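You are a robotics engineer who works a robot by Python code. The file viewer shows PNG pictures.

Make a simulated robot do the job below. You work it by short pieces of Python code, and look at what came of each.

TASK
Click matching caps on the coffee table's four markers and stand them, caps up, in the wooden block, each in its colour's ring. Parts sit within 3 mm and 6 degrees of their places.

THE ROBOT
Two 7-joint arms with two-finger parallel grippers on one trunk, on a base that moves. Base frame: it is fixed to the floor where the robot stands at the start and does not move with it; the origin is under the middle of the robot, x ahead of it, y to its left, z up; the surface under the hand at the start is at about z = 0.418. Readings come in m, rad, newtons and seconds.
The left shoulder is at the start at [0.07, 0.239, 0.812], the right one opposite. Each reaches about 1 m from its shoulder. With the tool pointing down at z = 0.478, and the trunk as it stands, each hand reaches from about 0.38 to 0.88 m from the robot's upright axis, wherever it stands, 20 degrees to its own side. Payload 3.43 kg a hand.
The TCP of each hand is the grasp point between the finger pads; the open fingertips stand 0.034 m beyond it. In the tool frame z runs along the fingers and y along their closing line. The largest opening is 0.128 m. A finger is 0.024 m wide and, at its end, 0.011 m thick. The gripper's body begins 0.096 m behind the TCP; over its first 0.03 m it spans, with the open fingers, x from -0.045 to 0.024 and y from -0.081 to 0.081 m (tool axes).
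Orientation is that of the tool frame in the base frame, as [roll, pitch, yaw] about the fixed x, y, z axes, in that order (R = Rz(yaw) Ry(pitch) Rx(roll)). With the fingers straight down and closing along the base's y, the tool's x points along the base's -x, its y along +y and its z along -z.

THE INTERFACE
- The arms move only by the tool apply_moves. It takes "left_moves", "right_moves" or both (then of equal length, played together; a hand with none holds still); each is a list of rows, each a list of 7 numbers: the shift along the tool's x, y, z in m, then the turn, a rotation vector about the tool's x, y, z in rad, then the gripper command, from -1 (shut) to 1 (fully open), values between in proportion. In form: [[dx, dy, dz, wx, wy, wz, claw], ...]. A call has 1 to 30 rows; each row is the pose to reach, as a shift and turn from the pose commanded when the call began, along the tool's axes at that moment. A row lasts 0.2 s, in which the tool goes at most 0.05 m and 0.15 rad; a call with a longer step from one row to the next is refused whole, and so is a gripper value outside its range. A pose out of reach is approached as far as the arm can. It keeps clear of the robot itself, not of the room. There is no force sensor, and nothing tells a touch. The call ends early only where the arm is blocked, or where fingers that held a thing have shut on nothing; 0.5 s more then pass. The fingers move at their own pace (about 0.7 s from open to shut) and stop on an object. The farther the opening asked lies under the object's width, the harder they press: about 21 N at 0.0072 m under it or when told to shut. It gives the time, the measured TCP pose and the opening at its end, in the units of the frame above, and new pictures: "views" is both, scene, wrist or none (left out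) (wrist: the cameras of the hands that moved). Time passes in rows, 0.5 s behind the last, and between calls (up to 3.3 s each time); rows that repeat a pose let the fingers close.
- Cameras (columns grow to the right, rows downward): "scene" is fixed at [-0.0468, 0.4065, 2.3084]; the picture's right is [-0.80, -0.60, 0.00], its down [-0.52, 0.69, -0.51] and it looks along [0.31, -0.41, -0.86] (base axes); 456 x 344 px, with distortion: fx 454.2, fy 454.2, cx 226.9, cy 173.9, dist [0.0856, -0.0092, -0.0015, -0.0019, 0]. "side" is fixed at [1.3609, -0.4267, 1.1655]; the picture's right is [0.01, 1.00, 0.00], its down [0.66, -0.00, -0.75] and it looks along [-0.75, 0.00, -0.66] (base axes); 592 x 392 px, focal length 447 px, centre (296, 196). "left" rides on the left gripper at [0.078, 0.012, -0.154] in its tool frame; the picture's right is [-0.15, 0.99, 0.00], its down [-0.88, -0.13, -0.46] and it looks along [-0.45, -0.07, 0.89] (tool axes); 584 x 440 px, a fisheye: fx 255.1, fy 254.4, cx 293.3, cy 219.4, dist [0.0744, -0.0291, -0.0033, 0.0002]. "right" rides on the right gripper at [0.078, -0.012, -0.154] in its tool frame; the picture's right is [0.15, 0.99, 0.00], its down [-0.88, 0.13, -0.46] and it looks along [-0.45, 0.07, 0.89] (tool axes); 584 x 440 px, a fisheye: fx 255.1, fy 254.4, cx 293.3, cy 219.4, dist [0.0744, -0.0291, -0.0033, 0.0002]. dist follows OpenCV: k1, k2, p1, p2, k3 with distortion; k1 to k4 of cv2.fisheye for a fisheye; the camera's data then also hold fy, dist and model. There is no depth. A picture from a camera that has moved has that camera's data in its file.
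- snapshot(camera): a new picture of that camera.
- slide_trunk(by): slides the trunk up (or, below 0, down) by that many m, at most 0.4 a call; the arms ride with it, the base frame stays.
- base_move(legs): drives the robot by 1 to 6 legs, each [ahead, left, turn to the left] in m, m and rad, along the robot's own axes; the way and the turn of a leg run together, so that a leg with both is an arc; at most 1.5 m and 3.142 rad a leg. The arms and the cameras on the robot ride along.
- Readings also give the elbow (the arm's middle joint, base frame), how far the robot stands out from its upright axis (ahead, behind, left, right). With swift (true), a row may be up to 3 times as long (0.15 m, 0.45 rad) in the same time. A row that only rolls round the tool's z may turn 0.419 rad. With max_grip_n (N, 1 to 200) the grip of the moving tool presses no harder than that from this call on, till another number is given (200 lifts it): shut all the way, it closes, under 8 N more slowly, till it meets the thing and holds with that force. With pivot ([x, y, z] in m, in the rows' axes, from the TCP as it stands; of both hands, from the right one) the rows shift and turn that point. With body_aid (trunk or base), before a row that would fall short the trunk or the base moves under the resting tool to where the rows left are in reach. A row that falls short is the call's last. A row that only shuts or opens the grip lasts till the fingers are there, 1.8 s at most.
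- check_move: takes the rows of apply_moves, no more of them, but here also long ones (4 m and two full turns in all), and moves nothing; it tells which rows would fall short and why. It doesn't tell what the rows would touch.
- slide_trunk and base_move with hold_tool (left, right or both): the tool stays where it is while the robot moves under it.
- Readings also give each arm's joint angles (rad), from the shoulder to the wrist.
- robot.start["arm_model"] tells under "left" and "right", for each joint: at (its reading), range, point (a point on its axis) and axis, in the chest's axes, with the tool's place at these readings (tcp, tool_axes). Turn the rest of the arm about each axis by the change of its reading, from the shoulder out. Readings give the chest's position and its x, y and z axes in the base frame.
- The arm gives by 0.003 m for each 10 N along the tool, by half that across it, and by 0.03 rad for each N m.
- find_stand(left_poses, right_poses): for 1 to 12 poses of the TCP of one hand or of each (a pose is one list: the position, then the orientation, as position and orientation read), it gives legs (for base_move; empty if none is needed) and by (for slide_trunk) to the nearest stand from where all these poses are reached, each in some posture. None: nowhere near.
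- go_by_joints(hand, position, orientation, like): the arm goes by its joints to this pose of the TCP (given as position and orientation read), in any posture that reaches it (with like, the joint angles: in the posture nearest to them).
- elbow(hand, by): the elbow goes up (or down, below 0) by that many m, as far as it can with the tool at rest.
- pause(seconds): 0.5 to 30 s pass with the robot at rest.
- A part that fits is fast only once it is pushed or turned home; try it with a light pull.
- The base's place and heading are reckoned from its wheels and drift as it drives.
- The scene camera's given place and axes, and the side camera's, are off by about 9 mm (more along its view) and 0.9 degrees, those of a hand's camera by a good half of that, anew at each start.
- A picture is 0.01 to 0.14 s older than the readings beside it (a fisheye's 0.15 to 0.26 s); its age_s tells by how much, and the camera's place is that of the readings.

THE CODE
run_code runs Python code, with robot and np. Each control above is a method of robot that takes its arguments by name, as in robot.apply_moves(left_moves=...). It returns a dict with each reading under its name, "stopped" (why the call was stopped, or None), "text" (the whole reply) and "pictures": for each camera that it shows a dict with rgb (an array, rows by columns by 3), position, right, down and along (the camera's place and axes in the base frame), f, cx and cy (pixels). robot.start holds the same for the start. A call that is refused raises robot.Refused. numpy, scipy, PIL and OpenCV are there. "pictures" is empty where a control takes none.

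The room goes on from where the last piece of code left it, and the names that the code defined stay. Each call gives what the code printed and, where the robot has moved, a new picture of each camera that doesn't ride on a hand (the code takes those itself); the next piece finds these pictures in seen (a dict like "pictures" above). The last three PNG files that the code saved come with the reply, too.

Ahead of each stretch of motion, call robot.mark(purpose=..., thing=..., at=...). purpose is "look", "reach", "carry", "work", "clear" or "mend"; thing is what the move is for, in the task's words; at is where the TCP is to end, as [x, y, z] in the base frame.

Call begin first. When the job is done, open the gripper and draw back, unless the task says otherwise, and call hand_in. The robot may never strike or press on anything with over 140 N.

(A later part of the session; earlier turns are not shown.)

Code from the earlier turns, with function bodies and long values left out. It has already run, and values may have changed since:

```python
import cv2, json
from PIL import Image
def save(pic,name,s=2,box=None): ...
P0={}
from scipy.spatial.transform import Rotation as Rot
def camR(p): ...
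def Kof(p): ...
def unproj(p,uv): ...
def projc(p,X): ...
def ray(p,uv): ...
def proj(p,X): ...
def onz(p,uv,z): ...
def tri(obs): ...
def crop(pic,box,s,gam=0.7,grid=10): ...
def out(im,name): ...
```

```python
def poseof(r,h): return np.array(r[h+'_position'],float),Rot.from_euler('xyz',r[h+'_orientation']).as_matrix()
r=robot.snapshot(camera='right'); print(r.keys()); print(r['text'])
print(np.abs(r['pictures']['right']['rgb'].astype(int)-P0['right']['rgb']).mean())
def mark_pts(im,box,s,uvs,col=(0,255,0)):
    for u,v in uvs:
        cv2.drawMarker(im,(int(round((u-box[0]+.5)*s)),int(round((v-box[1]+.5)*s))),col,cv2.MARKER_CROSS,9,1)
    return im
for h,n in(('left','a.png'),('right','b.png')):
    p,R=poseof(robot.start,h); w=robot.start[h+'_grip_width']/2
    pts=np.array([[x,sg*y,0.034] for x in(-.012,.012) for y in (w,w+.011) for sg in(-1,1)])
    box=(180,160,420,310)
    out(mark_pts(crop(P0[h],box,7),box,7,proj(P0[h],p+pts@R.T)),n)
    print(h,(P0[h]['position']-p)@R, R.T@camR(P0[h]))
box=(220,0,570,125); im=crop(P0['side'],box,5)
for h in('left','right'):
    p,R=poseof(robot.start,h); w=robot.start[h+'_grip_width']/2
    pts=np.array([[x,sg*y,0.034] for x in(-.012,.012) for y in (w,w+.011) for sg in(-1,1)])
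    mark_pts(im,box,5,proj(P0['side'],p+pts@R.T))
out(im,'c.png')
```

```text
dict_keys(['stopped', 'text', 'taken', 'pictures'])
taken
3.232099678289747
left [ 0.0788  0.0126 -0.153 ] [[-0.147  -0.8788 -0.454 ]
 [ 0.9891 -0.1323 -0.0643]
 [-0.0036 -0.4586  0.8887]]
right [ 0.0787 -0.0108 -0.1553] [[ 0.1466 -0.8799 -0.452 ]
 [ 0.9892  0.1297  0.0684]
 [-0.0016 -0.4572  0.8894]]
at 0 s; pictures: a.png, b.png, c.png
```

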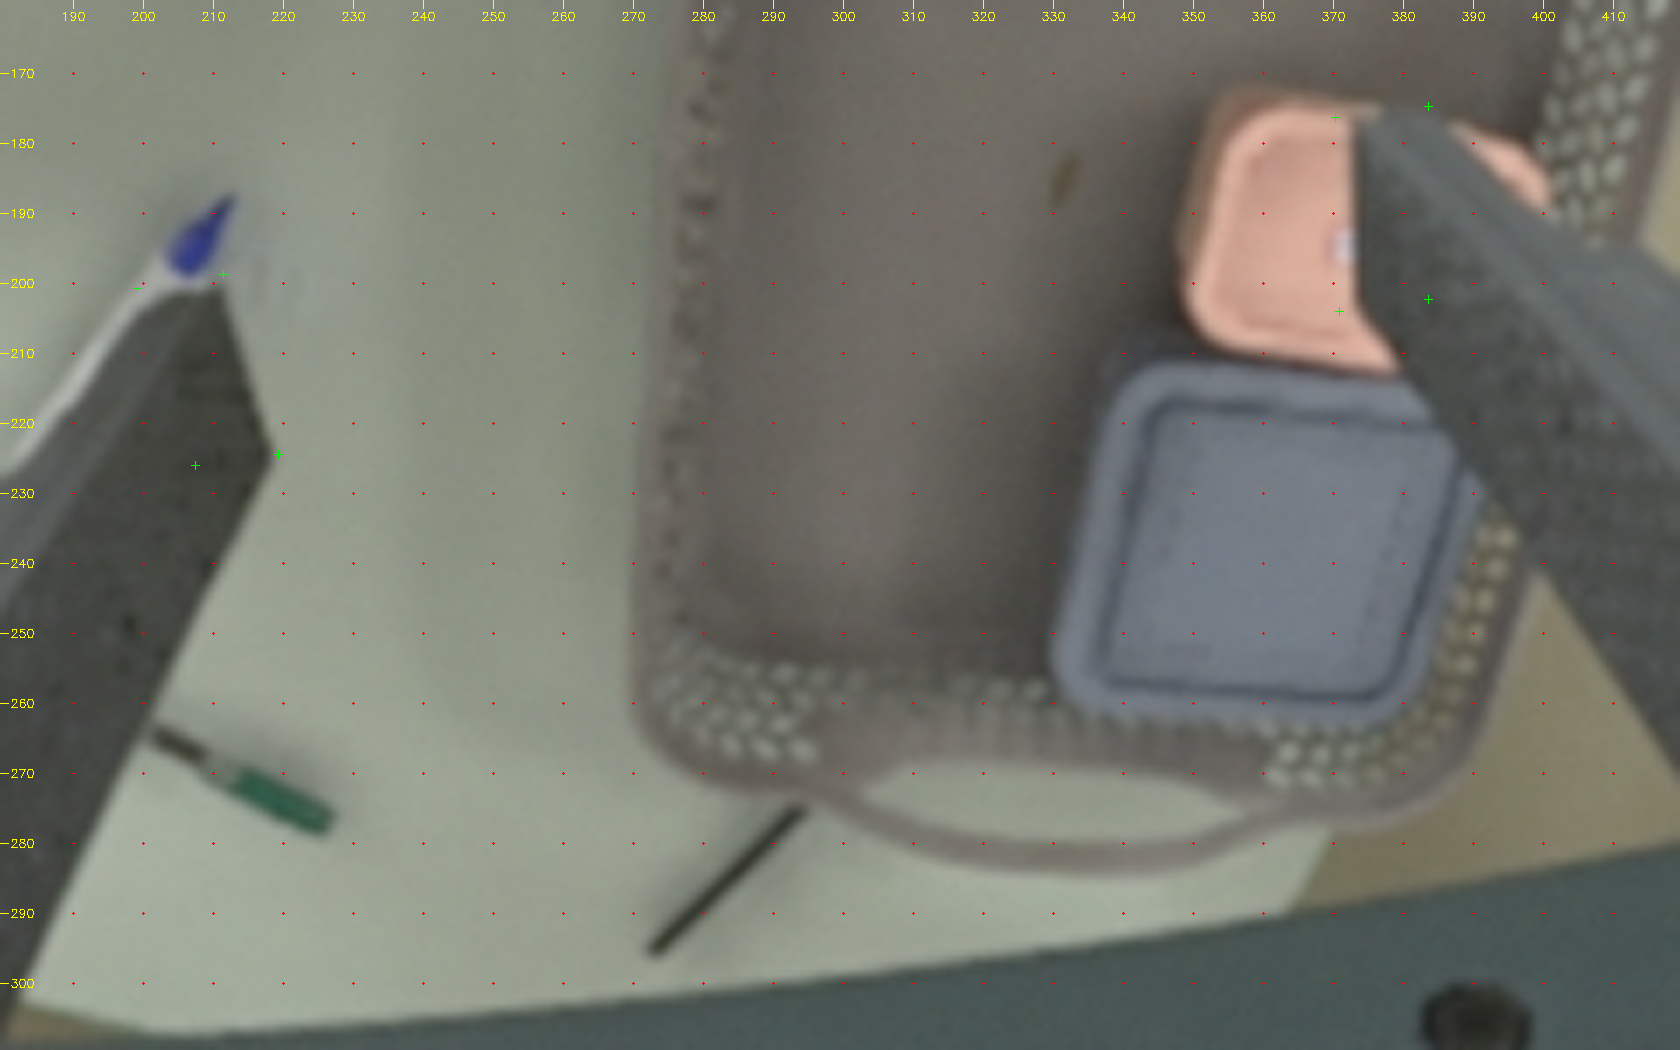

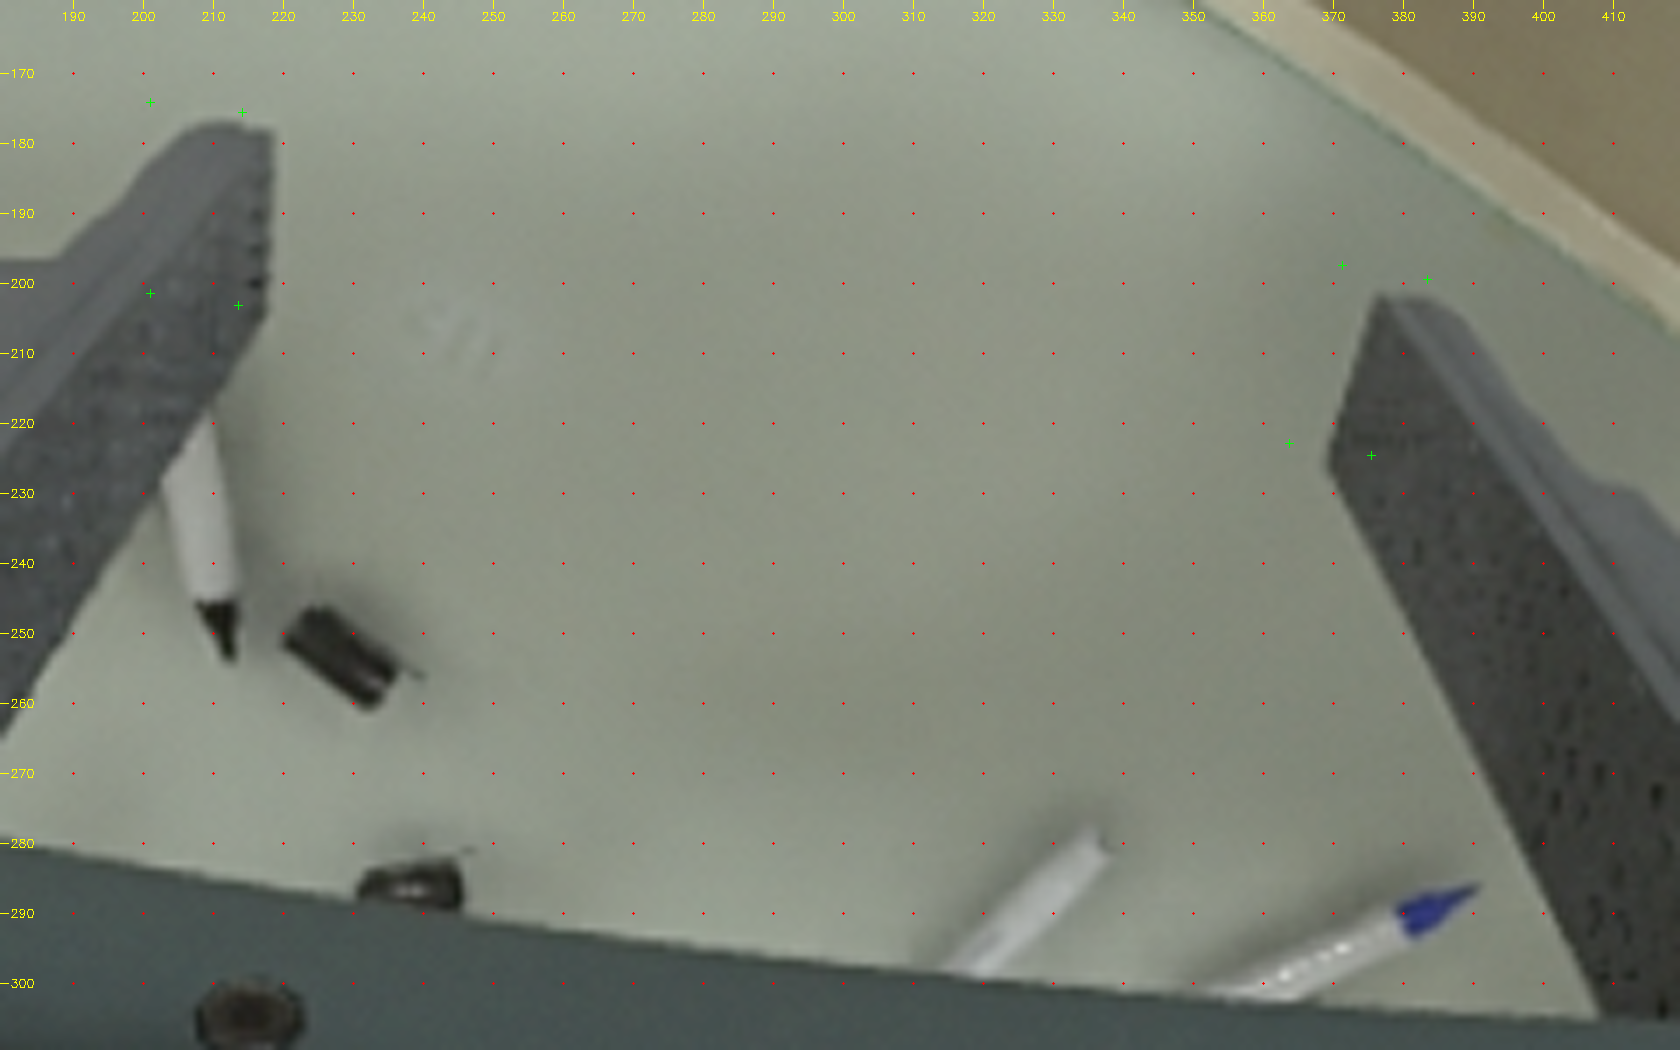

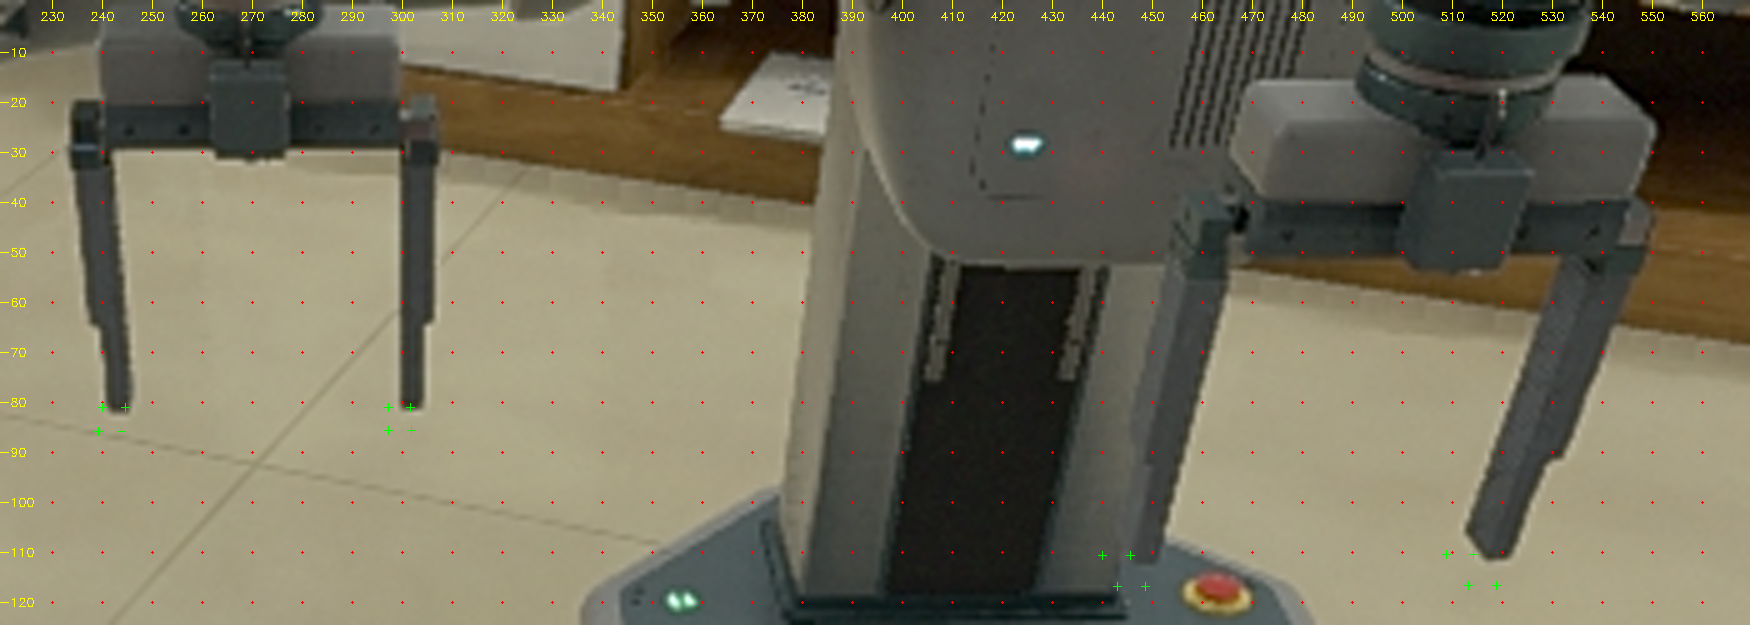

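```python
from scipy.optimize import least_squares
def rv(v): return Rot.from_rotvec(v).as_matrix()
def orth(M):
    u,s,vt=np.linalg.svd(M); return u@vt
MOUNT={'left':(np.array([0.0783,0.0117,-0.154]),orth(np.array([[-0.1468,-0.8794,-0.453],[0.9892,-0.1305,-0.0672],[0,-0.4579,0.889]]))),
       'right':(np.array([0.0783,-0.0117,-0.154]),orth(np.array([[0.1468,-0.8794,-0.453],[0.9892,0.1305,0.0672],[0,-0.4579,0.889]])))}
def tool_of(pic,h):
    R=camR(pic)@MOUNT[h][1].T; return pic['position']-R@MOUNT[h][0],R
CORR={c:np.zeros(6) for c in('side','scene','left','right')}
def fix(pic,c=None,corr=None):
    c=c or pic['cam']; d=(corr or CORR)[c]; R=camR(pic); q=dict(pic)
    q['position']=pic['position']+R@d[:3]; R2=R@rv(d[3:]); q['right'],q['down'],q['along']=R2.T
    return q
PICS={}
for c in P0: P0[c]['cam']=c; PICS[c+'0']=P0[c]
def px(box,s,x,y): return (x/s-.5+box[0],y/s-.5+box[1])
OBS=[]   # (pic, name, uv, sigma)
KNOWN=[] # (pic, X, uv, sigma)
def add(pid,box,s,d,sig=0.5):
    for n,(x,y) in d.items(): OBS.append((pid,n,np.array(px(box,s,x,y)),sig))
add('side0',(70,130),8,dict(h1=(538,346),h2=(458,442),h3=(372,545),h4=(280,654),k1t=(952,275),k1r=(1266,140),k2t=(1166,716),k2r=(1150,436),ck1=(1283,692),ck2=(1338,917),tc1=(868,2),stain=(826,142),b1=(712,305),b2=(352,761),b3=(84,708),b4=(485,266),b1d=(742,425),b2d=(399,882)))
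add('side0',(265,180),8,dict(u1t=(355,671),u1r=(524,360),u2t=(987,376),u2r=(683,589),cu1=(1175,151),cu2=(178,1088),gp=(990,1043)))
add('right0',(75,85),6,dict(h1=(187,665),h2=(180,791),h3=(177,905),h4=(177,1008),k1t=(521,375),k1r=(841,134),k2t=(828,1018),ck1=(922,1012),stain=(356,72),b1=(305,617),b4=(96,531),b1d=(383,566),tc2=(66,1033)))
add('right0',(180,160),7,dict(u2t=(1479,887),u1r=(1102,840)))
add('left0',(0,70),6,dict(h1=(35,692),h2=(59,789),h3=(85,882),h4=(113,970),k1t=(138,410),k1r=(209,163),k2t=(416,819),k2r=(284,558),ck1=(458,786),ck2=(577,971),u1t=(923,1049),u1r=(929,752),u2t=(1281,707),cu1=(1432,372),tc2=(145,1071),gp=(1363,1247)),0.7)
add('scene0',(70,80),6,dict(h4=(1233,162),h3=(1271,199),k1t=(1366,447),k1r=(1381,579),k2t=(1076,398),ck1=(1060,432),ck2=(955,394),u1t=(781,493),u1r=(850,611),u2t=(736,731),u2r=(737,586),cu1=(773,876),cu2=(690,374),tc1=(1607,519),tc2=(1237,67),stain=(1501,453)))
OBS.append(('right0','tc1',np.array([137.5,44.7]),1.)); OBS.append(('side0','tc2',np.array([44.,254.5]),1.))
def addknown(pid,h,hpid,box,s,lst,sig=0.5):
    p,R=tool_of(PICS[hpid],h)
    for X,(x,y) in lst: KNOWN.append((pid,p+R@np.array(X),np.array(px(box,s,x,y)),sig))
w=.064
addknown('left0','left','left0',(180,160),7,[((.0115,-w,.034),(221,284)),((-.0115,-w,.034),(275,457)),((.0115,w,.034),(1351,119)),((-.0115,w,.034),(1357,308))])
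addknown('right0','right','right0',(180,160),7,[((.0115,-w,.034),(274,131)),((-.0115,-w,.034),(267,317)),((.0115,w,.034),(1378,293)),((-.0115,w,.034),(1326,467))])
addknown('side0','right','right0',(220,0),5,[((-.0115,-w-.005,.034),(120,413)),((-.0115,w+.005,.034),(412,409))],0.7)
addknown('side0','left','left0',(220,0),5,[((-.0115,-w-.005,.034),(1147,565)),((-.0115,w+.005,.034),(1498,561))],0.7)
PTS={}
ZPRI={}
def BA(verbose=True):
    cams=list(CORR); names=sorted({o[1] for o in OBS}); names=[n for n in names if sum(o[1]==n for o in OBS)>1]
    for n in names:
        if n not in PTS: PTS[n]=tri([(fix(PICS[o[0]]),o[2]) for o in OBS if o[1]==n])[0]
    idx={n:i for i,n in enumerate(names)}
    pids=sorted({o[0] for o in OBS}|{k[0] for k in KNOWN})
    G={p:([o for o in OBS if o[0]==p and o[1] in idx],[k for k in KNOWN if k[0]==p]) for p in pids}
    def f(x,rep=False):
        corr={c:x[6*i:6*i+6] for i,c in enumerate(cams)}; X=x[24:].reshape(-1,3); res=[]
        for c in cams:
            s=(.007,.012) if c in('side','scene') else (.003,.007)
            res+=[corr[c][:3]/s[0],corr[c][3:]/s[1]]
        for p in pids:
            o,k=G[p]; q=fix(PICS[p],corr=corr)
            if not o and not k: continue
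            W=np.array([X[idx[a[1]]] for a in o]+[a[1] for a in k]); uv=np.array([a[2] for a in o+k]); sg=np.array([a[3] for a in o+k])
            e=proj(q,W)-uv; res.append((e/sg[:,None]).ravel())
            if rep: print(p,'rms %.2f'%np.sqrt((e**2).mean()),[((a[1] if isinstance(a[1],str) else 'K'),np.round(b,1).tolist()) for a,b in zip(o+k,e) if np.abs(b).max()>0.9])
        return np.concatenate(res)
    x0=np.concatenate([CORR[c] for c in cams]+[PTS[n] for n in names])
    s=least_squares(f,x0,loss='soft_l1',f_scale=2,x_scale=0.003)
    cov=np.linalg.inv(s.jac.T@s.jac); sd=np.sqrt(np.diag(cov))
    for i,c in enumerate(cams): CORR[c]=s.x[6*i:6*i+6]; print(c,CORR[c],'+-',sd[6*i:6*i+6])
    for n in names:
        PTS[n]=s.x[24+3*idx[n]:27+3*idx[n]]
        if verbose: print(n,PTS[n],'+-',sd[24+3*idx[n]:27+3*idx[n]])
    f(s.x,True)
BA()
for h in('left','right'): print(tool_of(P0[h],h)[0],Rot.from_matrix(tool_of(P0[h],h)[1]).as_euler('xyz'))
```

```text
side [-0.0011  0.0009 -0.0004 -0.0073 -0.0048  0.0052] +- [0.0039 0.0045 0.0024 0.0044 0.0035 0.0027]
scene [ 0.0003  0.0024  0.0137 -0.0219 -0.0101 -0.0012] +- [0.0066 0.0067 0.0062 0.0032 0.0031 0.0032]
left [-0.0005 -0.0006  0.0044  0.0045  0.0044  0.0068] +- [0.0006 0.0009 0.0007 0.0045 0.0024 0.0018]
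right [-0.0015 -0.0023 -0.0005 -0.0002 -0.0056 -0.0077] +- [0.0008 0.0009 0.0006 0.004  0.0035 0.0024]
b1 [ 0.4684 -0.7758  0.4665] +- [0.0014 0.0017 0.0021]
b1d [ 0.469  -0.7769  0.4179] +- [0.0015 0.0018 0.0023]
b4 [ 0.4473 -0.8546  0.468 ] +- [0.0015 0.0021 0.0023]
ck1 [ 0.604  -0.5851  0.4252] +- [0.0014 0.0014 0.0019]
ck2 [ 0.6932 -0.5609  0.4258] +- [0.0016 0.0016 0.0022]
cu1 [ 0.5474 -0.1446  0.4257] +- [0.0015 0.0011 0.002 ]
cu2 [ 0.8783 -0.4478  0.4273] +- [0.0022 0.0018 0.0033]
gp [ 0.8648 -0.2522  0.4233] +- [0.0018 0.0016 0.0023]
h1 [ 0.4896 -0.8252  0.4675] +- [0.0014 0.0019 0.0022]
h2 [ 0.536  -0.8374  0.4679] +- [0.0015 0.0019 0.0022]
h3 [ 0.5825 -0.8499  0.4681] +- [0.0015 0.0019 0.0022]
h4 [ 0.6286 -0.8623  0.4684] +- [0.0016 0.0019 0.0023]
k1r [ 0.3233 -0.6222  0.4261] +- [0.0013 0.0013 0.0023]
k1t [ 0.3997 -0.7189  0.4253] +- [0.0013 0.0017 0.0023]
k2r [ 0.4896 -0.6394  0.4282] +- [0.002  0.0019 0.0024]
k2t [ 0.6129 -0.6188  0.425 ] +- [0.0014 0.0014 0.0019]
stain [ 0.3115 -0.7814  0.4181] +- [0.0015 0.0021 0.0027]
tc1 [ 0.2146 -0.785   0.4128] +- [0.0023 0.0024 0.0032]
tc2 [ 0.7066 -0.9888  0.414 ] +- [0.002  0.0028 0.0031]
u1r [ 0.6356 -0.3504  0.4263] +- [0.0014 0.0012 0.0016]
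u1t [ 0.7494 -0.4026  0.4255] +- [0.0016 0.0015 0.0021]
u2r [ 0.7232 -0.3133  0.4271] +- [0.0023 0.0015 0.0028]
u2t [ 0.6428 -0.2182  0.4251] +- [0.0014 0.0012 0.0017]
left0 rms 0.23 []
right0 rms 0.23 [('tc1', [-0.3, -1.1])]
scene0 rms 0.24 []
side0 rms 0.21 []
[ 0.5829 -0.0552  0.7317] [ 3.1388 -0.0008 -3.1412]
[ 0.3728 -0.4815  0.6931] [ 3.1407 -0.0031 -3.1412]
at 0 s; pictures: none, as the robot has not moved
```

```python
AM=robot.start['arm_model']
def _rot(a,t):
    K=np.array([[0,-a[2],a[1]],[a[2],0,-a[0]],[-a[1],a[0],0]]); return np.eye(3)+np.sin(t)*K+(1-np.cos(t))*K@K
ARM={h:dict(at=np.array(AM[h]['at']),rg=np.array(AM[h]['range']),pt=np.array(AM[h]['point']),ax=np.array([np.array(a)/np.linalg.norm(a) for a in AM[h]['axis']]),tcp=np.array(AM[h]['tcp']),R=orth(np.array(AM[h]['tool_axes']).T)) for h in AM}
def FK(h,q):
    A=ARM[h]; R=np.eye(3); t=np.zeros(3); P=[];X=[]
    for i in range(7):
        p=R@A['pt'][i]+t; a=R@A['ax'][i]; P.append(p);X.append(a)
        Q=_rot(a,q[i]-A['at'][i]); R=Q@R; t=Q@(t-p)+p
    return R@A['tcp']+t,R@A['R'],np.array(P),np.array(X)
def IK(h,p,R,q0,n=80,null=0.15):
    A=ARM[h]; q=np.array(q0,float); mid=A['rg'].mean(1); hw=(A['rg'][:,1]-A['rg'][:,0])/2
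    for it in range(n):
        t,Rt,P,X=FK(h,q); e=np.r_[p-t,0.3*Rot.from_matrix(R@Rt.T).as_rotvec()]
        J=np.r_[np.cross(X,t-P).T,0.3*X.T]; Ji=J.T@np.linalg.inv(J@J.T+3e-4*np.eye(6))
        dq=Ji@e
        if it<n-10: dq+=(np.eye(7)-Ji@J)@(-null*((q-mid)/hw)**5)
        dq*=min(1,0.3/max(np.abs(dq).max(),1e-9)); q=np.clip(q+dq,A['rg'][:,0]+.02,A['rg'][:,1]-.02)
    return q,np.linalg.norm(e)
for q4 in(0.035,0.2,0.35,0.5,0.7,1.0):
    q=ARM['left']['at'].copy(); q[3]=q4; t,R,P,X=FK('left',q); print(q4,np.linalg.norm(P[5]-P[1]),np.linalg.norm(t-P[5]))
F={c:fix(P0[c]) for c in P0}
print('plinth',tri([(F['right'],(198.5,62.5)),(F['scene'],px((70,80),6,1527,692))]))
print(onz(F['right'],[(198.5,62.5),(460,232)],0.06), onz(F['side'],[(91,332)],0.06))
print('base',onz(F['right'],[(428,122),(505,146),(378,52),(548,112)],0.12))
print('basket',onz(F['side'],[(449,170),(449,260),(583,285),(555,182)],0.52))
S=F['side']
for n,box,a,b in(('ck1',(70,130),(1238,666),(1328,719)),('ck2',(70,130),(1283,935),(1395,898)),('cu1',(265,180),(1195,188),(1153,110)),('cu2',(265,180),(123,1127),(235,1043))):
    A,B=onz(S,[px(box,8,*a),px(box,8,*b)],0.427); d=B-A; print(n,(A+B)/2,np.linalg.norm(d),np.degrees(np.arctan2(d[1],d[0])))
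def avg(cam,n=6):
    ps=[robot.snapshot(camera=cam)['pictures'][cam] for _ in range(n)]
    p=dict(ps[-1]); p['rgb']=np.clip(np.mean([q['rgb'].astype(float) for q in ps],0)+.5,0,255).astype(np.uint8); p['cam']=cam
    return p
def rect(pic,c,ex,ey,half,res=0.0001,gam=0.7,grid=0.005):
    hx,hy=(half,half) if np.isscalar(half) else half
    xs=np.arange(-hx,hx+1e-9,res); ys=np.arange(-hy,hy+1e-9,res); gx,gy=np.meshgrid(xs,ys)
    W=np.array(c)+gx.reshape(-1,1)*np.array(ex)+gy.reshape(-1,1)*np.array(ey)
    uv=proj(pic,W).reshape(gx.shape+(2,)).astype(np.float32)
    im=cv2.remap(pic['rgb'],uv[...,0],uv[...,1],cv2.INTER_CUBIC)
    im=(np.clip((im/255.)**gam*1.1,0,1)*255).astype(np.uint8)
    if grid:
        for a in np.arange(-int(hx/grid),int(hx/grid)+1):
            for b in np.arange(-int(hy/grid),int(hy/grid)+1):
                cv2.circle(im,(int(round((a*grid+hx)/res)),int(round((b*grid+hy)/res))),2 if a==0 or b==0 else 1,(0,255,0) if a==0 or b==0 else (255,0,0),-1)
    return im
ims=[rect(F[c],PTS[n],(1,0,0),(0,-1,0),0.025,0.000125) for c in('side','right') for n in('h1','h2','h4')]
out(np.vstack([np.hstack(ims[:3]),np.hstack(ims[3:])]),'a.png')
```

```text
0.035 0.766102647123547 0.2359055107452982
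0.2 0.7678197479030174 0.23590551074529817
0.35 0.7649125990167959 0.23590551074529817
0.5 0.7577670447938668 0.2359055107452982
0.7 0.7417226574865031 0.2359055107452982
1.0 0.7040618149295991 0.2359055107452982
plinth (array([ 0.2206, -0.7825,  0.0993]), [array([-0.2, -0.1]), array([-0.1,  0. ])])
[[ 0.2171 -0.797   0.06  ]
 [ 0.6441  0.2308  0.06  ]] [[ 0.6851 -1.0016  0.06  ]]
base [[ 0.2792 -0.1     0.12  ]
 [ 0.2674  0.2319  0.12  ]
 [ 0.1235 -0.2956  0.12  ]
 [ 0.0698  0.4233  0.12  ]]
basket [[ 0.5547 -0.0749  0.52  ]
 [ 0.8226 -0.1447  0.52  ]
 [ 0.8821  0.0759  0.52  ]
 [ 0.6009  0.1495  0.52  ]]
ck1 [ 0.6051 -0.5854  0.427 ] 0.036840016929214736 51.89114197765858
ck2 [ 0.6941 -0.5604  0.427 ] 0.03263632436059247 114.19819039414156
cu1 [ 0.5475 -0.1453  0.427 ] 0.03633585226821759 -170.7753902489065
cu2 [ 0.8771 -0.4477  0.427 ] 0.0350407677867504 130.84082482321574
at 0 s; pictures: a.png
```

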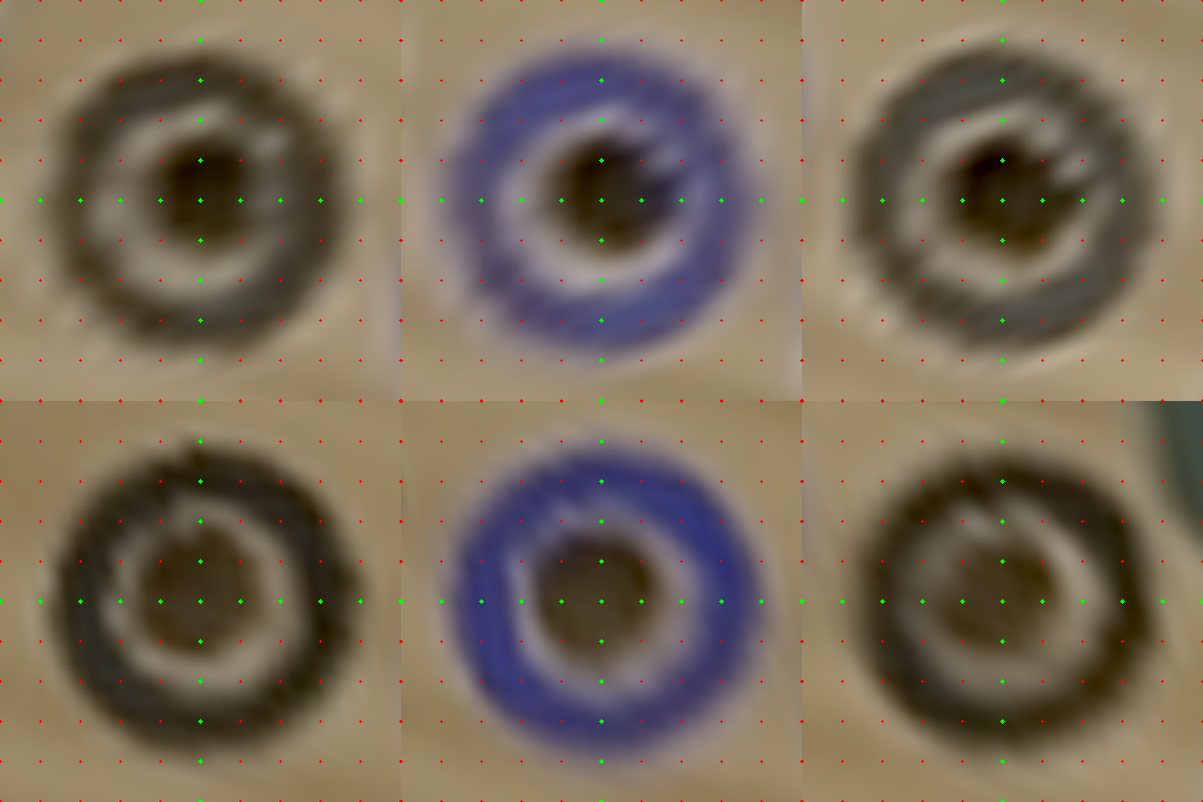

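```python
D=np.radians
def hv(a): return np.array([np.cos(D(a)),np.sin(D(a)),0])
Z=np.array([0,0,1.])
def Rdown(a):   # fingers down, tool x along heading a
    x=hv(a); return np.c_[x,np.cross(-Z,x),-Z]
def Rhor(a):    # fingers level along heading a, camera on top
    z=hv(a); return np.c_[Z,np.cross(z,Z),z]
U=hv(-22.5);V=hv(67.5)
print('rim',tri([(F['side'],(449.5,172)),(F['left'],(286,101))]), 'handle',tri([(F['side'],(497,165)),(F['left'],(365,97))]))
print('bin',tri([(F['right'],(175,26)),(F['left'],(56,61))]))
mk={}
for n in('k1','k2','u1','u2'):
    a=PTS[n+'t']-PTS[n+'r']; a[2]=0; L=np.linalg.norm(a); a/=L
    g=PTS[n+'t']-a*0.057; g[2]=0.454; mk[n]=(g,np.degrees(np.arctan2(a[1],a[0]))); print(n,L,mk[n])
cp={n:(np.r_[PTS[n][:2],0.454],a-180) for n,a in(('ck1',50),('ck2',114),('cu1',190),('cu2',131))}
def wr(p,R): return p-0.236*R[:,2]
for u in(0.07,0.10):
  for v in(-0.2,-0.25,-0.3,-0.35):
    for hd in(-22.5,-30,-38):
        b=u*U+v*V+Z*0.75
        SL=b+0.067*hv(hd)+0.24*hv(hd+90); SR=b+0.067*hv(hd)-0.24*hv(hd+90)
        dl=[np.linalg.norm(wr(p,Rdown(a))-SL) for p,a in cp.values()]
        dr=[np.linalg.norm(wr(p,Rdown(a))-SR) for p,a in mk.values()]
        dh=[np.linalg.norm(wr(PTS[n]+Z*.03-0.026*hv(a),Rhor(a))-SR) for a in(45,-75) for n in('h1','h4')]
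        print(u,v,hd,np.round(dl,2),np.round(dr,2),np.round(dh,2))
```

```text
rim (array([ 0.5094, -0.0524,  0.4775]), [array([0., 0.]), array([-0., -0.])]) handle (array([0.5159, 0.0581, 0.503 ]), [array([ 1.7, -0. ]), array([-2.5, -0.6])])
bin (array([ 0.1072, -0.8775,  0.0843]), [array([-0.1,  0.2]), array([ 0. , -0.1])])
k1 0.12321294389670118 (array([ 0.3644, -0.6741,  0.454 ]), np.float64(-51.71347606811462))
k2 0.1250383526714534 (array([ 0.5567, -0.6282,  0.454 ]), np.float64(9.507725583167629))
u1 0.12518190054727385 (array([ 0.6976, -0.3788,  0.454 ]), np.float64(-24.62392984165075))
u2 0.12455946287604264 (array([ 0.6796, -0.2617,  0.454 ]), np.float64(130.19629520056193))
0.07 -0.2 -22.5 [0.74 0.78 0.43 0.86] [0.46 0.62 0.75 0.75] [0.7  0.8  0.54 0.67]
0.07 -0.2 -30 [0.7  0.75 0.4  0.82] [0.49 0.66 0.78 0.78] [0.72 0.83 0.57 0.7 ]
0.07 -0.2 -38 [0.67 0.71 0.37 0.79] [0.53 0.69 0.81 0.81] [0.75 0.86 0.6  0.73]
0.07 -0.25 -22.5 [0.71 0.76 0.44 0.85] [0.46 0.63 0.77 0.78] [0.67 0.78 0.55 0.68]
0.07 -0.25 -30 [0.68 0.73 0.41 0.82] [0.49 0.67 0.8  0.81] [0.7  0.81 0.58 0.71]
0.07 -0.25 -38 [0.65 0.69 0.38 0.79] [0.53 0.7  0.83 0.84] [0.72 0.84 0.61 0.74]
0.07 -0.3 -22.5 [0.69 0.75 0.45 0.85] [0.46 0.64 0.8  0.82] [0.65 0.76 0.56 0.69]
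0.07 -0.3 -30 [0.66 0.71 0.42 0.82] [0.5  0.68 0.83 0.84] [0.67 0.79 0.59 0.72]
0.07 -0.3 -38 [0.63 0.68 0.4  0.79] [0.53 0.71 0.86 0.87] [0.7  0.82 0.62 0.75]
0.07 -0.35 -22.5 [0.68 0.73 0.47 0.85] [0.47 0.66 0.83 0.85] [0.63 0.75 0.58 0.71]
0.07 -0.35 -30 [0.65 0.7  0.44 0.82] [0.51 0.69 0.86 0.88] [0.65 0.78 0.61 0.74]
0.07 -0.35 -38 [0.61 0.67 0.42 0.79] [0.54 0.72 0.89 0.9 ] [0.68 0.81 0.64 0.77]
0.1 -0.2 -22.5 [0.71 0.75 0.4  0.83] [0.43 0.6  0.72 0.73] [0.68 0.78 0.51 0.64]
0.1 -0.2 -30 [0.68 0.72 0.37 0.79] [0.46 0.63 0.75 0.76] [0.7  0.8  0.54 0.67]
0.1 -0.2 -38 [0.64 0.68 0.34 0.76] [0.5  0.66 0.78 0.78] [0.72 0.83 0.57 0.71]
0.1 -0.25 -22.5 [0.69 0.73 0.41 0.82] [0.43 0.6  0.75 0.76] [0.65 0.76 0.52 0.65]
0.1 -0.25 -30 [0.65 0.7  0.38 0.79] [0.46 0.64 0.78 0.79] [0.67 0.78 0.55 0.68]
0.1 -0.25 -38 [0.62 0.67 0.36 0.76] [0.5  0.67 0.81 0.82] [0.7  0.81 0.58 0.71]
0.1 -0.3 -22.5 [0.67 0.72 0.42 0.82] [0.44 0.62 0.77 0.79] [0.63 0.74 0.54 0.66]
0.1 -0.3 -30 [0.63 0.68 0.4  0.79] [0.47 0.65 0.8  0.82] [0.65 0.76 0.57 0.69]
0.1 -0.3 -38 [0.6  0.65 0.37 0.76] [0.5  0.68 0.83 0.85] [0.68 0.79 0.6  0.73]
0.1 -0.35 -22.5 [0.65 0.71 0.44 0.82] [0.44 0.63 0.81 0.83] [0.61 0.72 0.56 0.68]
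0.1 -0.35 -30 [0.62 0.67 0.42 0.79] [0.48 0.66 0.83 0.86] [0.63 0.75 0.58 0.71]
0.1 -0.35 -38 [0.58 0.64 0.4  0.76] [0.51 0.7  0.86 0.88] [0.66 0.78 0.61 0.74]
at 0 s; pictures: none, as the robot has not moved
```

```python
print('base corners',tri([(F['side'],(1178/3,560/3)),(F['right'],(858/2,225/2))]),tri([(F['side'],(1167/3,490/3)),(F['right'],(909/2,183/2))]),tri([(F['side'],(1388/3,489/3)),(F['right'],(1036/2,241/2))]))
for z in(0.03,0.1,0.17): print(z,onz(F['left'],[(255,30),(330,20)],z))
for u,v,hd,zs in[(0.135,-0.2,-25,0.812),(0.135,-0.2,-28,0.812),(0.135,-0.2,-28,0.76),(0.135,-0.18,-28,0.812),(0.135,-0.22,-25,0.812)]:
    b=u*U+v*V+Z*zs
    SL=b+0.067*hv(hd)+0.24*hv(hd+90); SR=b+0.067*hv(hd)-0.24*hv(hd+90)
    dl=[np.linalg.norm(wr(p,Rdown(a))-SL) for p,a in cp.values()]
    dr=[np.linalg.norm(wr(p,Rdown(a))-SR) for p,a in mk.values()]
    dh=[np.linalg.norm(wr(PTS[n]+Z*.03-0.026*hv(a),Rhor(a))-SR) for a in(35,30) for n in('h1','h4')]
    print(u,v,hd,zs,np.round(dl,3),np.round(dr,3),np.round(dh,3))
u,v,hd,zs=0.135,-0.2,-26,0.812
b=u*U+v*V+Z*zs; Rc=rv(Z*D(hd))
def ikw(h,p,R,q0=None): 
    q,e=IK(h,Rc.T@(p-b),Rc.T@R,ARM[h]['at'] if q0 is None else q0); return q,round(e,4),b+Rc@FK(h,q)[2][3]
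qs=np.array([1.2,.7,-.9,1.3,-1.4,1.6,0])
for n,(p,a) in mk.items(): print(n,ikw('right',p,Rdown(a),qs))
for n,(p,a) in cp.items(): print(n,ikw('left',p,Rdown(a),qs))
for n in('h1','h4'): print(n,ikw('right',PTS[n]+Z*.03-0.026*hv(33),Rhor(33),qs))
C=np.array([0.66,-0.62,0.64])
print(ikw('right',C-0.026*hv(25),Rhor(25),qs),ikw('left',C+Z*.06-0.026*hv(-68),Rhor(-68),qs))
```

```text
base corners (array([ 0.252 , -0.127 ,  0.1992]), [array([-5. ,  2.6]), array([6.7, 0.8])]) (array([ 0.1877, -0.1207,  0.2564]), [array([-0.3,  0.2]), array([0.4, 0. ])]) (array([0.1863, 0.1243, 0.2533]), [array([-0.3,  0.3]), array([0.5, 0. ])])
0.03 [[ 0.269  -0.1194  0.03  ]
 [ 0.27    0.1139  0.03  ]]
0.1 [[ 0.2885 -0.1132  0.1   ]
 [ 0.2894  0.1009  0.1   ]]
0.17 [[ 0.308  -0.1071  0.17  ]
 [ 0.3088  0.0878  0.17  ]]
0.135 -0.2 -25 0.812 [0.678 0.716 0.371 0.788] [0.423 0.581 0.708 0.718] [0.643 0.738 0.623 0.718]
0.135 -0.2 -28 0.812 [0.665 0.703 0.36  0.776] [0.435 0.594 0.721 0.729] [0.651 0.747 0.631 0.726]
0.135 -0.2 -28 0.76 [0.658 0.696 0.346 0.769] [0.423 0.585 0.714 0.722] [0.627 0.727 0.606 0.706]
0.135 -0.18 -28 0.812 [0.676 0.711 0.359 0.779] [0.437 0.592 0.711 0.717] [0.662 0.756 0.642 0.735]
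0.135 -0.22 -25 0.812 [0.668 0.708 0.374 0.786] [0.422 0.584 0.719 0.731] [0.632 0.729 0.613 0.709]
k1 (array([ 1.309 ,  0.9265, -1.615 ,  2.1557, -1.8395,  1.4475,  1.6977]), np.float64(0.0), array([ 0.1087, -0.8899,  0.7401]))
k2 (array([ 1.442 ,  0.4921, -1.7111,  1.594 , -1.6871,  1.3731,  0.5013]), np.float64(0.0), array([ 0.2779, -0.8066,  0.7599]))
u1 (array([ 1.4209, -0.1753, -1.698 ,  0.9518, -1.6297,  1.4032,  1.117 ]), np.float64(0.0), array([ 0.4206, -0.5641,  0.7481]))
u2 (array([ 1.3972, -0.3671, -1.6948,  0.8874, -1.6549,  1.4208, -1.4557]), np.float64(0.0), array([ 0.4283, -0.4817,  0.7431]))
ck1 (array([ 1.4451,  0.0288, -1.7235,  1.1809, -1.6268,  1.3824, -0.6484]), np.float64(0.0), array([ 0.5879, -0.2537,  0.7548]))
ck2 (array([ 1.4318,  0.0542, -1.6856,  0.9496, -1.6123,  1.3947,  0.2089]), np.float64(0.0), array([ 0.5924, -0.2439,  0.7503]))
cu1 (array([ 1.1704,  1.1037, -1.505 ,  2.3429, -1.9013,  1.4907,  1.8752]), np.float64(0.0), array([0.5603, 0.1912, 0.7275]))
cu2 (array([ 1.4009,  0.0762, -1.5296,  0.3677, -1.6628,  1.4109, -0.1071]), np.float64(0.0152), array([ 0.5954, -0.2351,  0.7422]))
h1 (array([ 0.2731,  0.7614, -0.176 ,  1.357 , -0.7922,  1.0524, -1.5692]), np.float64(0.0), array([-0.0188, -0.7933,  0.5203]))
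h4 (array([ 0.7331,  0.5615, -0.367 ,  0.7734, -0.8666,  1.2031, -1.6881]), np.float64(0.0), array([ 0.1515, -0.7947,  0.5608]))
(array([ 0.6401,  0.6548, -0.6762,  1.8506, -1.8177,  0.3626, -0.3701]), np.float64(0.0), array([ 0.1052, -0.8016,  0.5471])) (array([ 0.55  , -0.0041, -0.4042,  1.9451, -2.6457,  0.8756, -0.1155]), np.float64(0.0), array([ 0.433 , -0.1729,  0.4634]))
at 0 s; pictures: none, as the robot has not moved
```

```python
u,v,hd=0.143,-0.19,-26
tgt=(u*U+v*V)[:2]; th=D(hd)
Vm=np.array([[np.sin(th),-(1-np.cos(th))],[1-np.cos(th),np.sin(th)]])/th
al=np.linalg.solve(Vm,tgt); print(tgt,al)
at=np.r_[tgt,0]+rv(Z*th)@np.array(robot.start['right_position'])
robot.mark(purpose='reach',thing='markers and caps on the coffee table',at=at.tolist())
r=robot.base_move(legs=[[float(al[0]),float(al[1]),float(th)]]); print(r['text']); LAST=r
def shot(tag,cams=('left','right','side'),n=4):
    for c in cams: PICS[c+tag]=avg(c,n)
shot('1',('left','right','side','scene'))
save(PICS['left1'],'a.png',2); save(PICS['right1'],'b.png',2)
for h in('left','right'):
    p,R=tool_of(PICS[h+'1'],h); print(h,p,Rot.from_matrix(R).as_euler('xyz'))
```

```text
[ 0.0594 -0.2303] [ 0.1106 -0.2128]
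time: 2.1
left_position: [0.5556, -0.5414, 0.7312]
left_orientation: [3.141, -0.002, 2.68]
left_grip_width: 0.1281
left_joint angles: [1.77, 0.133, -1.422, 1.492, -1.386, 1.758, -1.751]
left_elbow: [0.6134, -0.2152, 0.9023]
right_position: [0.1778, -0.8303, 0.6913]
right_orientation: [3.141, -0.004, 2.681]
right_grip_width: 0.1278
right_joint angles: [0.583, 1.45, -0.117, 2.232, -1.353, 2.0, -2.389]
right_elbow: [-0.1266, -0.882, 0.7859]
trunk travel left (down, up): [-0.292, 0.648]
robot x, y, heading: [0.0605, -0.2318, -0.463]
stands out: [0.629, 0.299, 0.331, 0.745]
chest position: [0.0597, -0.234, 0.8115]
chest axes: [[0.8951, -0.4459, -0.0035], [0.4459, 0.8951, 0.0025], [0.002, -0.0038, 1.0]]
left [ 0.5545 -0.5418  0.7301] [ 3.1382 -0.0048  2.6806]
right [ 0.1754 -0.8287  0.6916] [ 3.1387 -0.0052  2.6798]
at 2 s; pictures: scene, side, a.png, b.png
```

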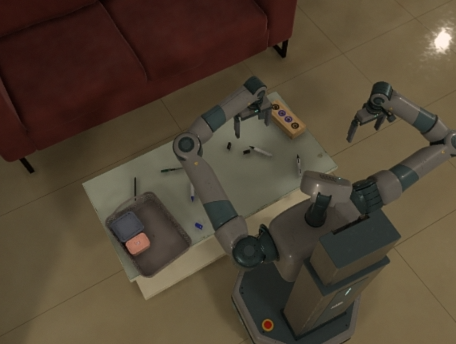

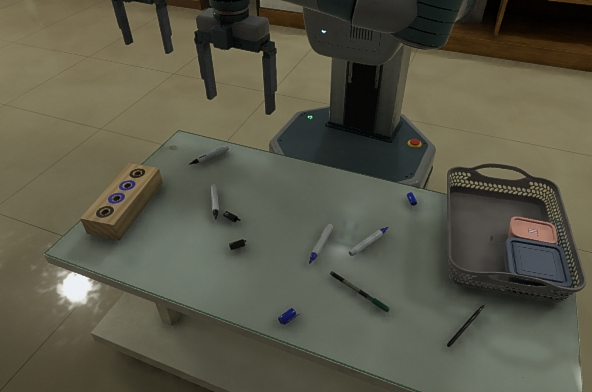

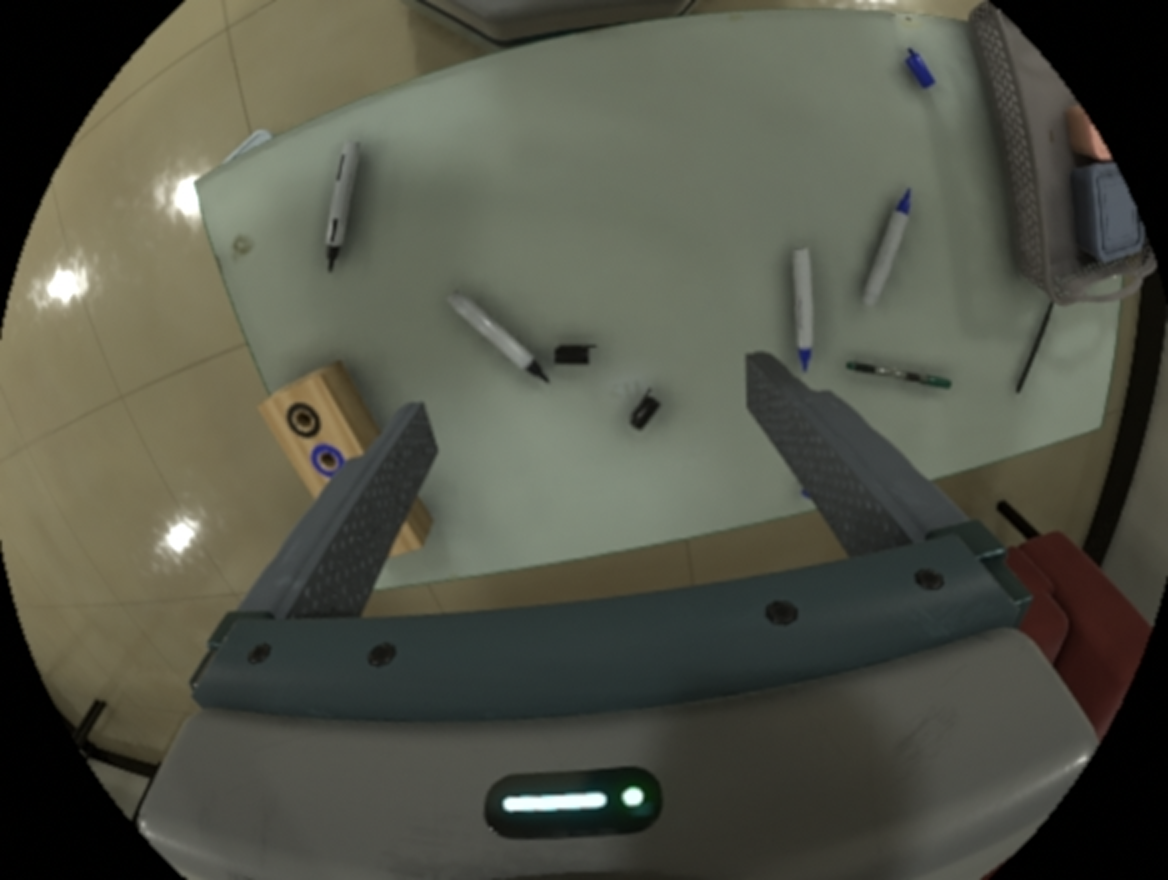

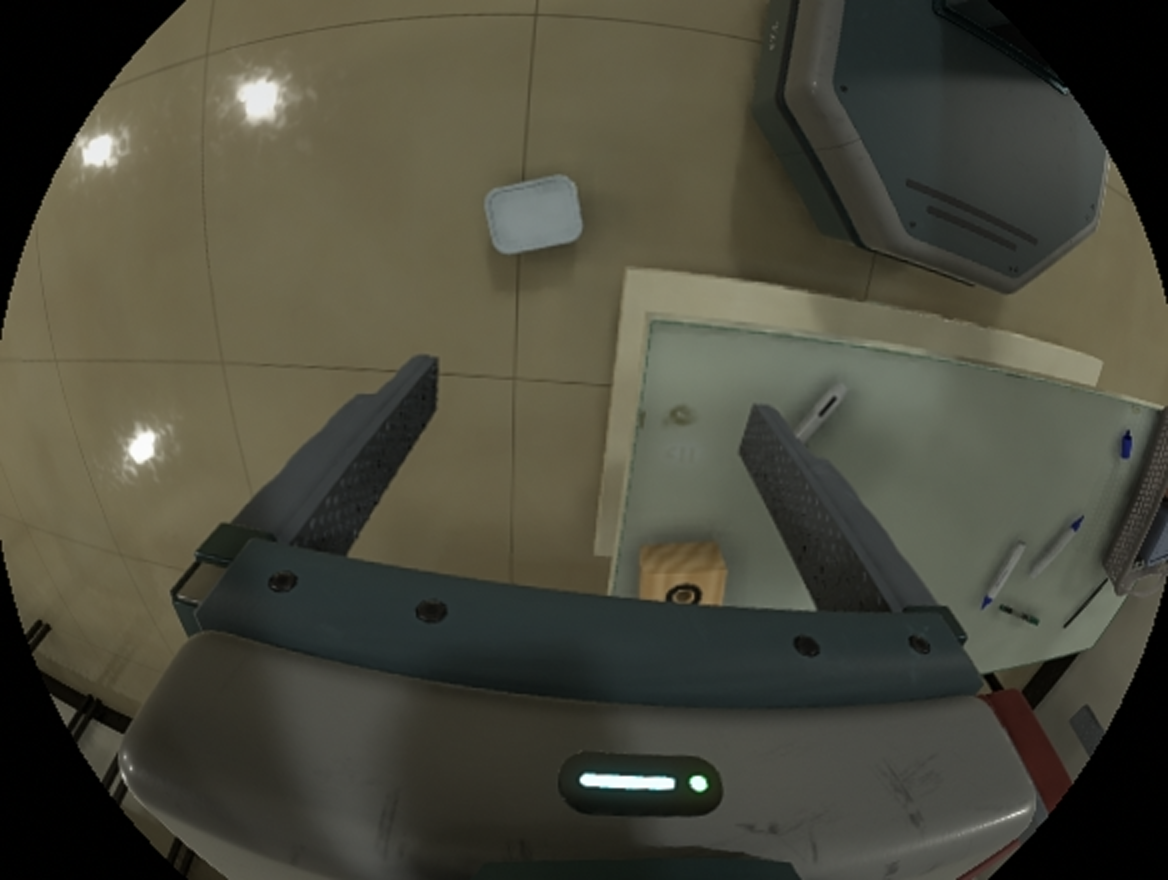

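```python
def tiles(pid,names,hw=12,s=12,cols=5):
    q=fix(PICS[pid]); T=[];B={}
    for n in names:
        uv=proj(q,PTS[n])[0]; c=np.round(uv).astype(int); c=np.clip(c,hw,[q['rgb'].shape[1]-hw-1,q['rgb'].shape[0]-hw-1])
        box=(c[0]-hw,c[1]-hw,c[0]+hw+1,c[1]+hw+1); im=mark_pts(crop(q,box,s,grid=0),box,s,[uv]); cv2.putText(im,n,(4,16),0,.6,(255,255,0),1)
        W=im.shape[0]; i=len(T); B[n]=(box[0]-(i%cols)*W/s,box[1]-(i//cols)*W/s); im[-1]=0; im[:,-1]=0; T.append(im)
    while len(T)%cols: T.append(T[0]*0)
    TB[pid]=(B,s)
    return np.vstack([np.hstack(T[i:i+cols]) for i in range(0,len(T),cols)])
TB={}
def addt(pid,d,sig=0.5):
    B,s=TB[pid]
    for n,xy in d.items(): add(pid,B[n],s,{n:xy},sig)
out(tiles('left1',['h1','h2','k1t','k1r','k2t','k2r','ck1','ck2','u1t','u1r','u2t','u2r','cu1','gp','stain','b4','b1','b1d','tc1']),'a.png')
out(tiles('right1',['h1','k1r','u1t','u1r','u2t','cu1','gp','stain','tc1','b1d']),'b.png')
```

```text
at 2 s; pictures: a.png, b.png
```

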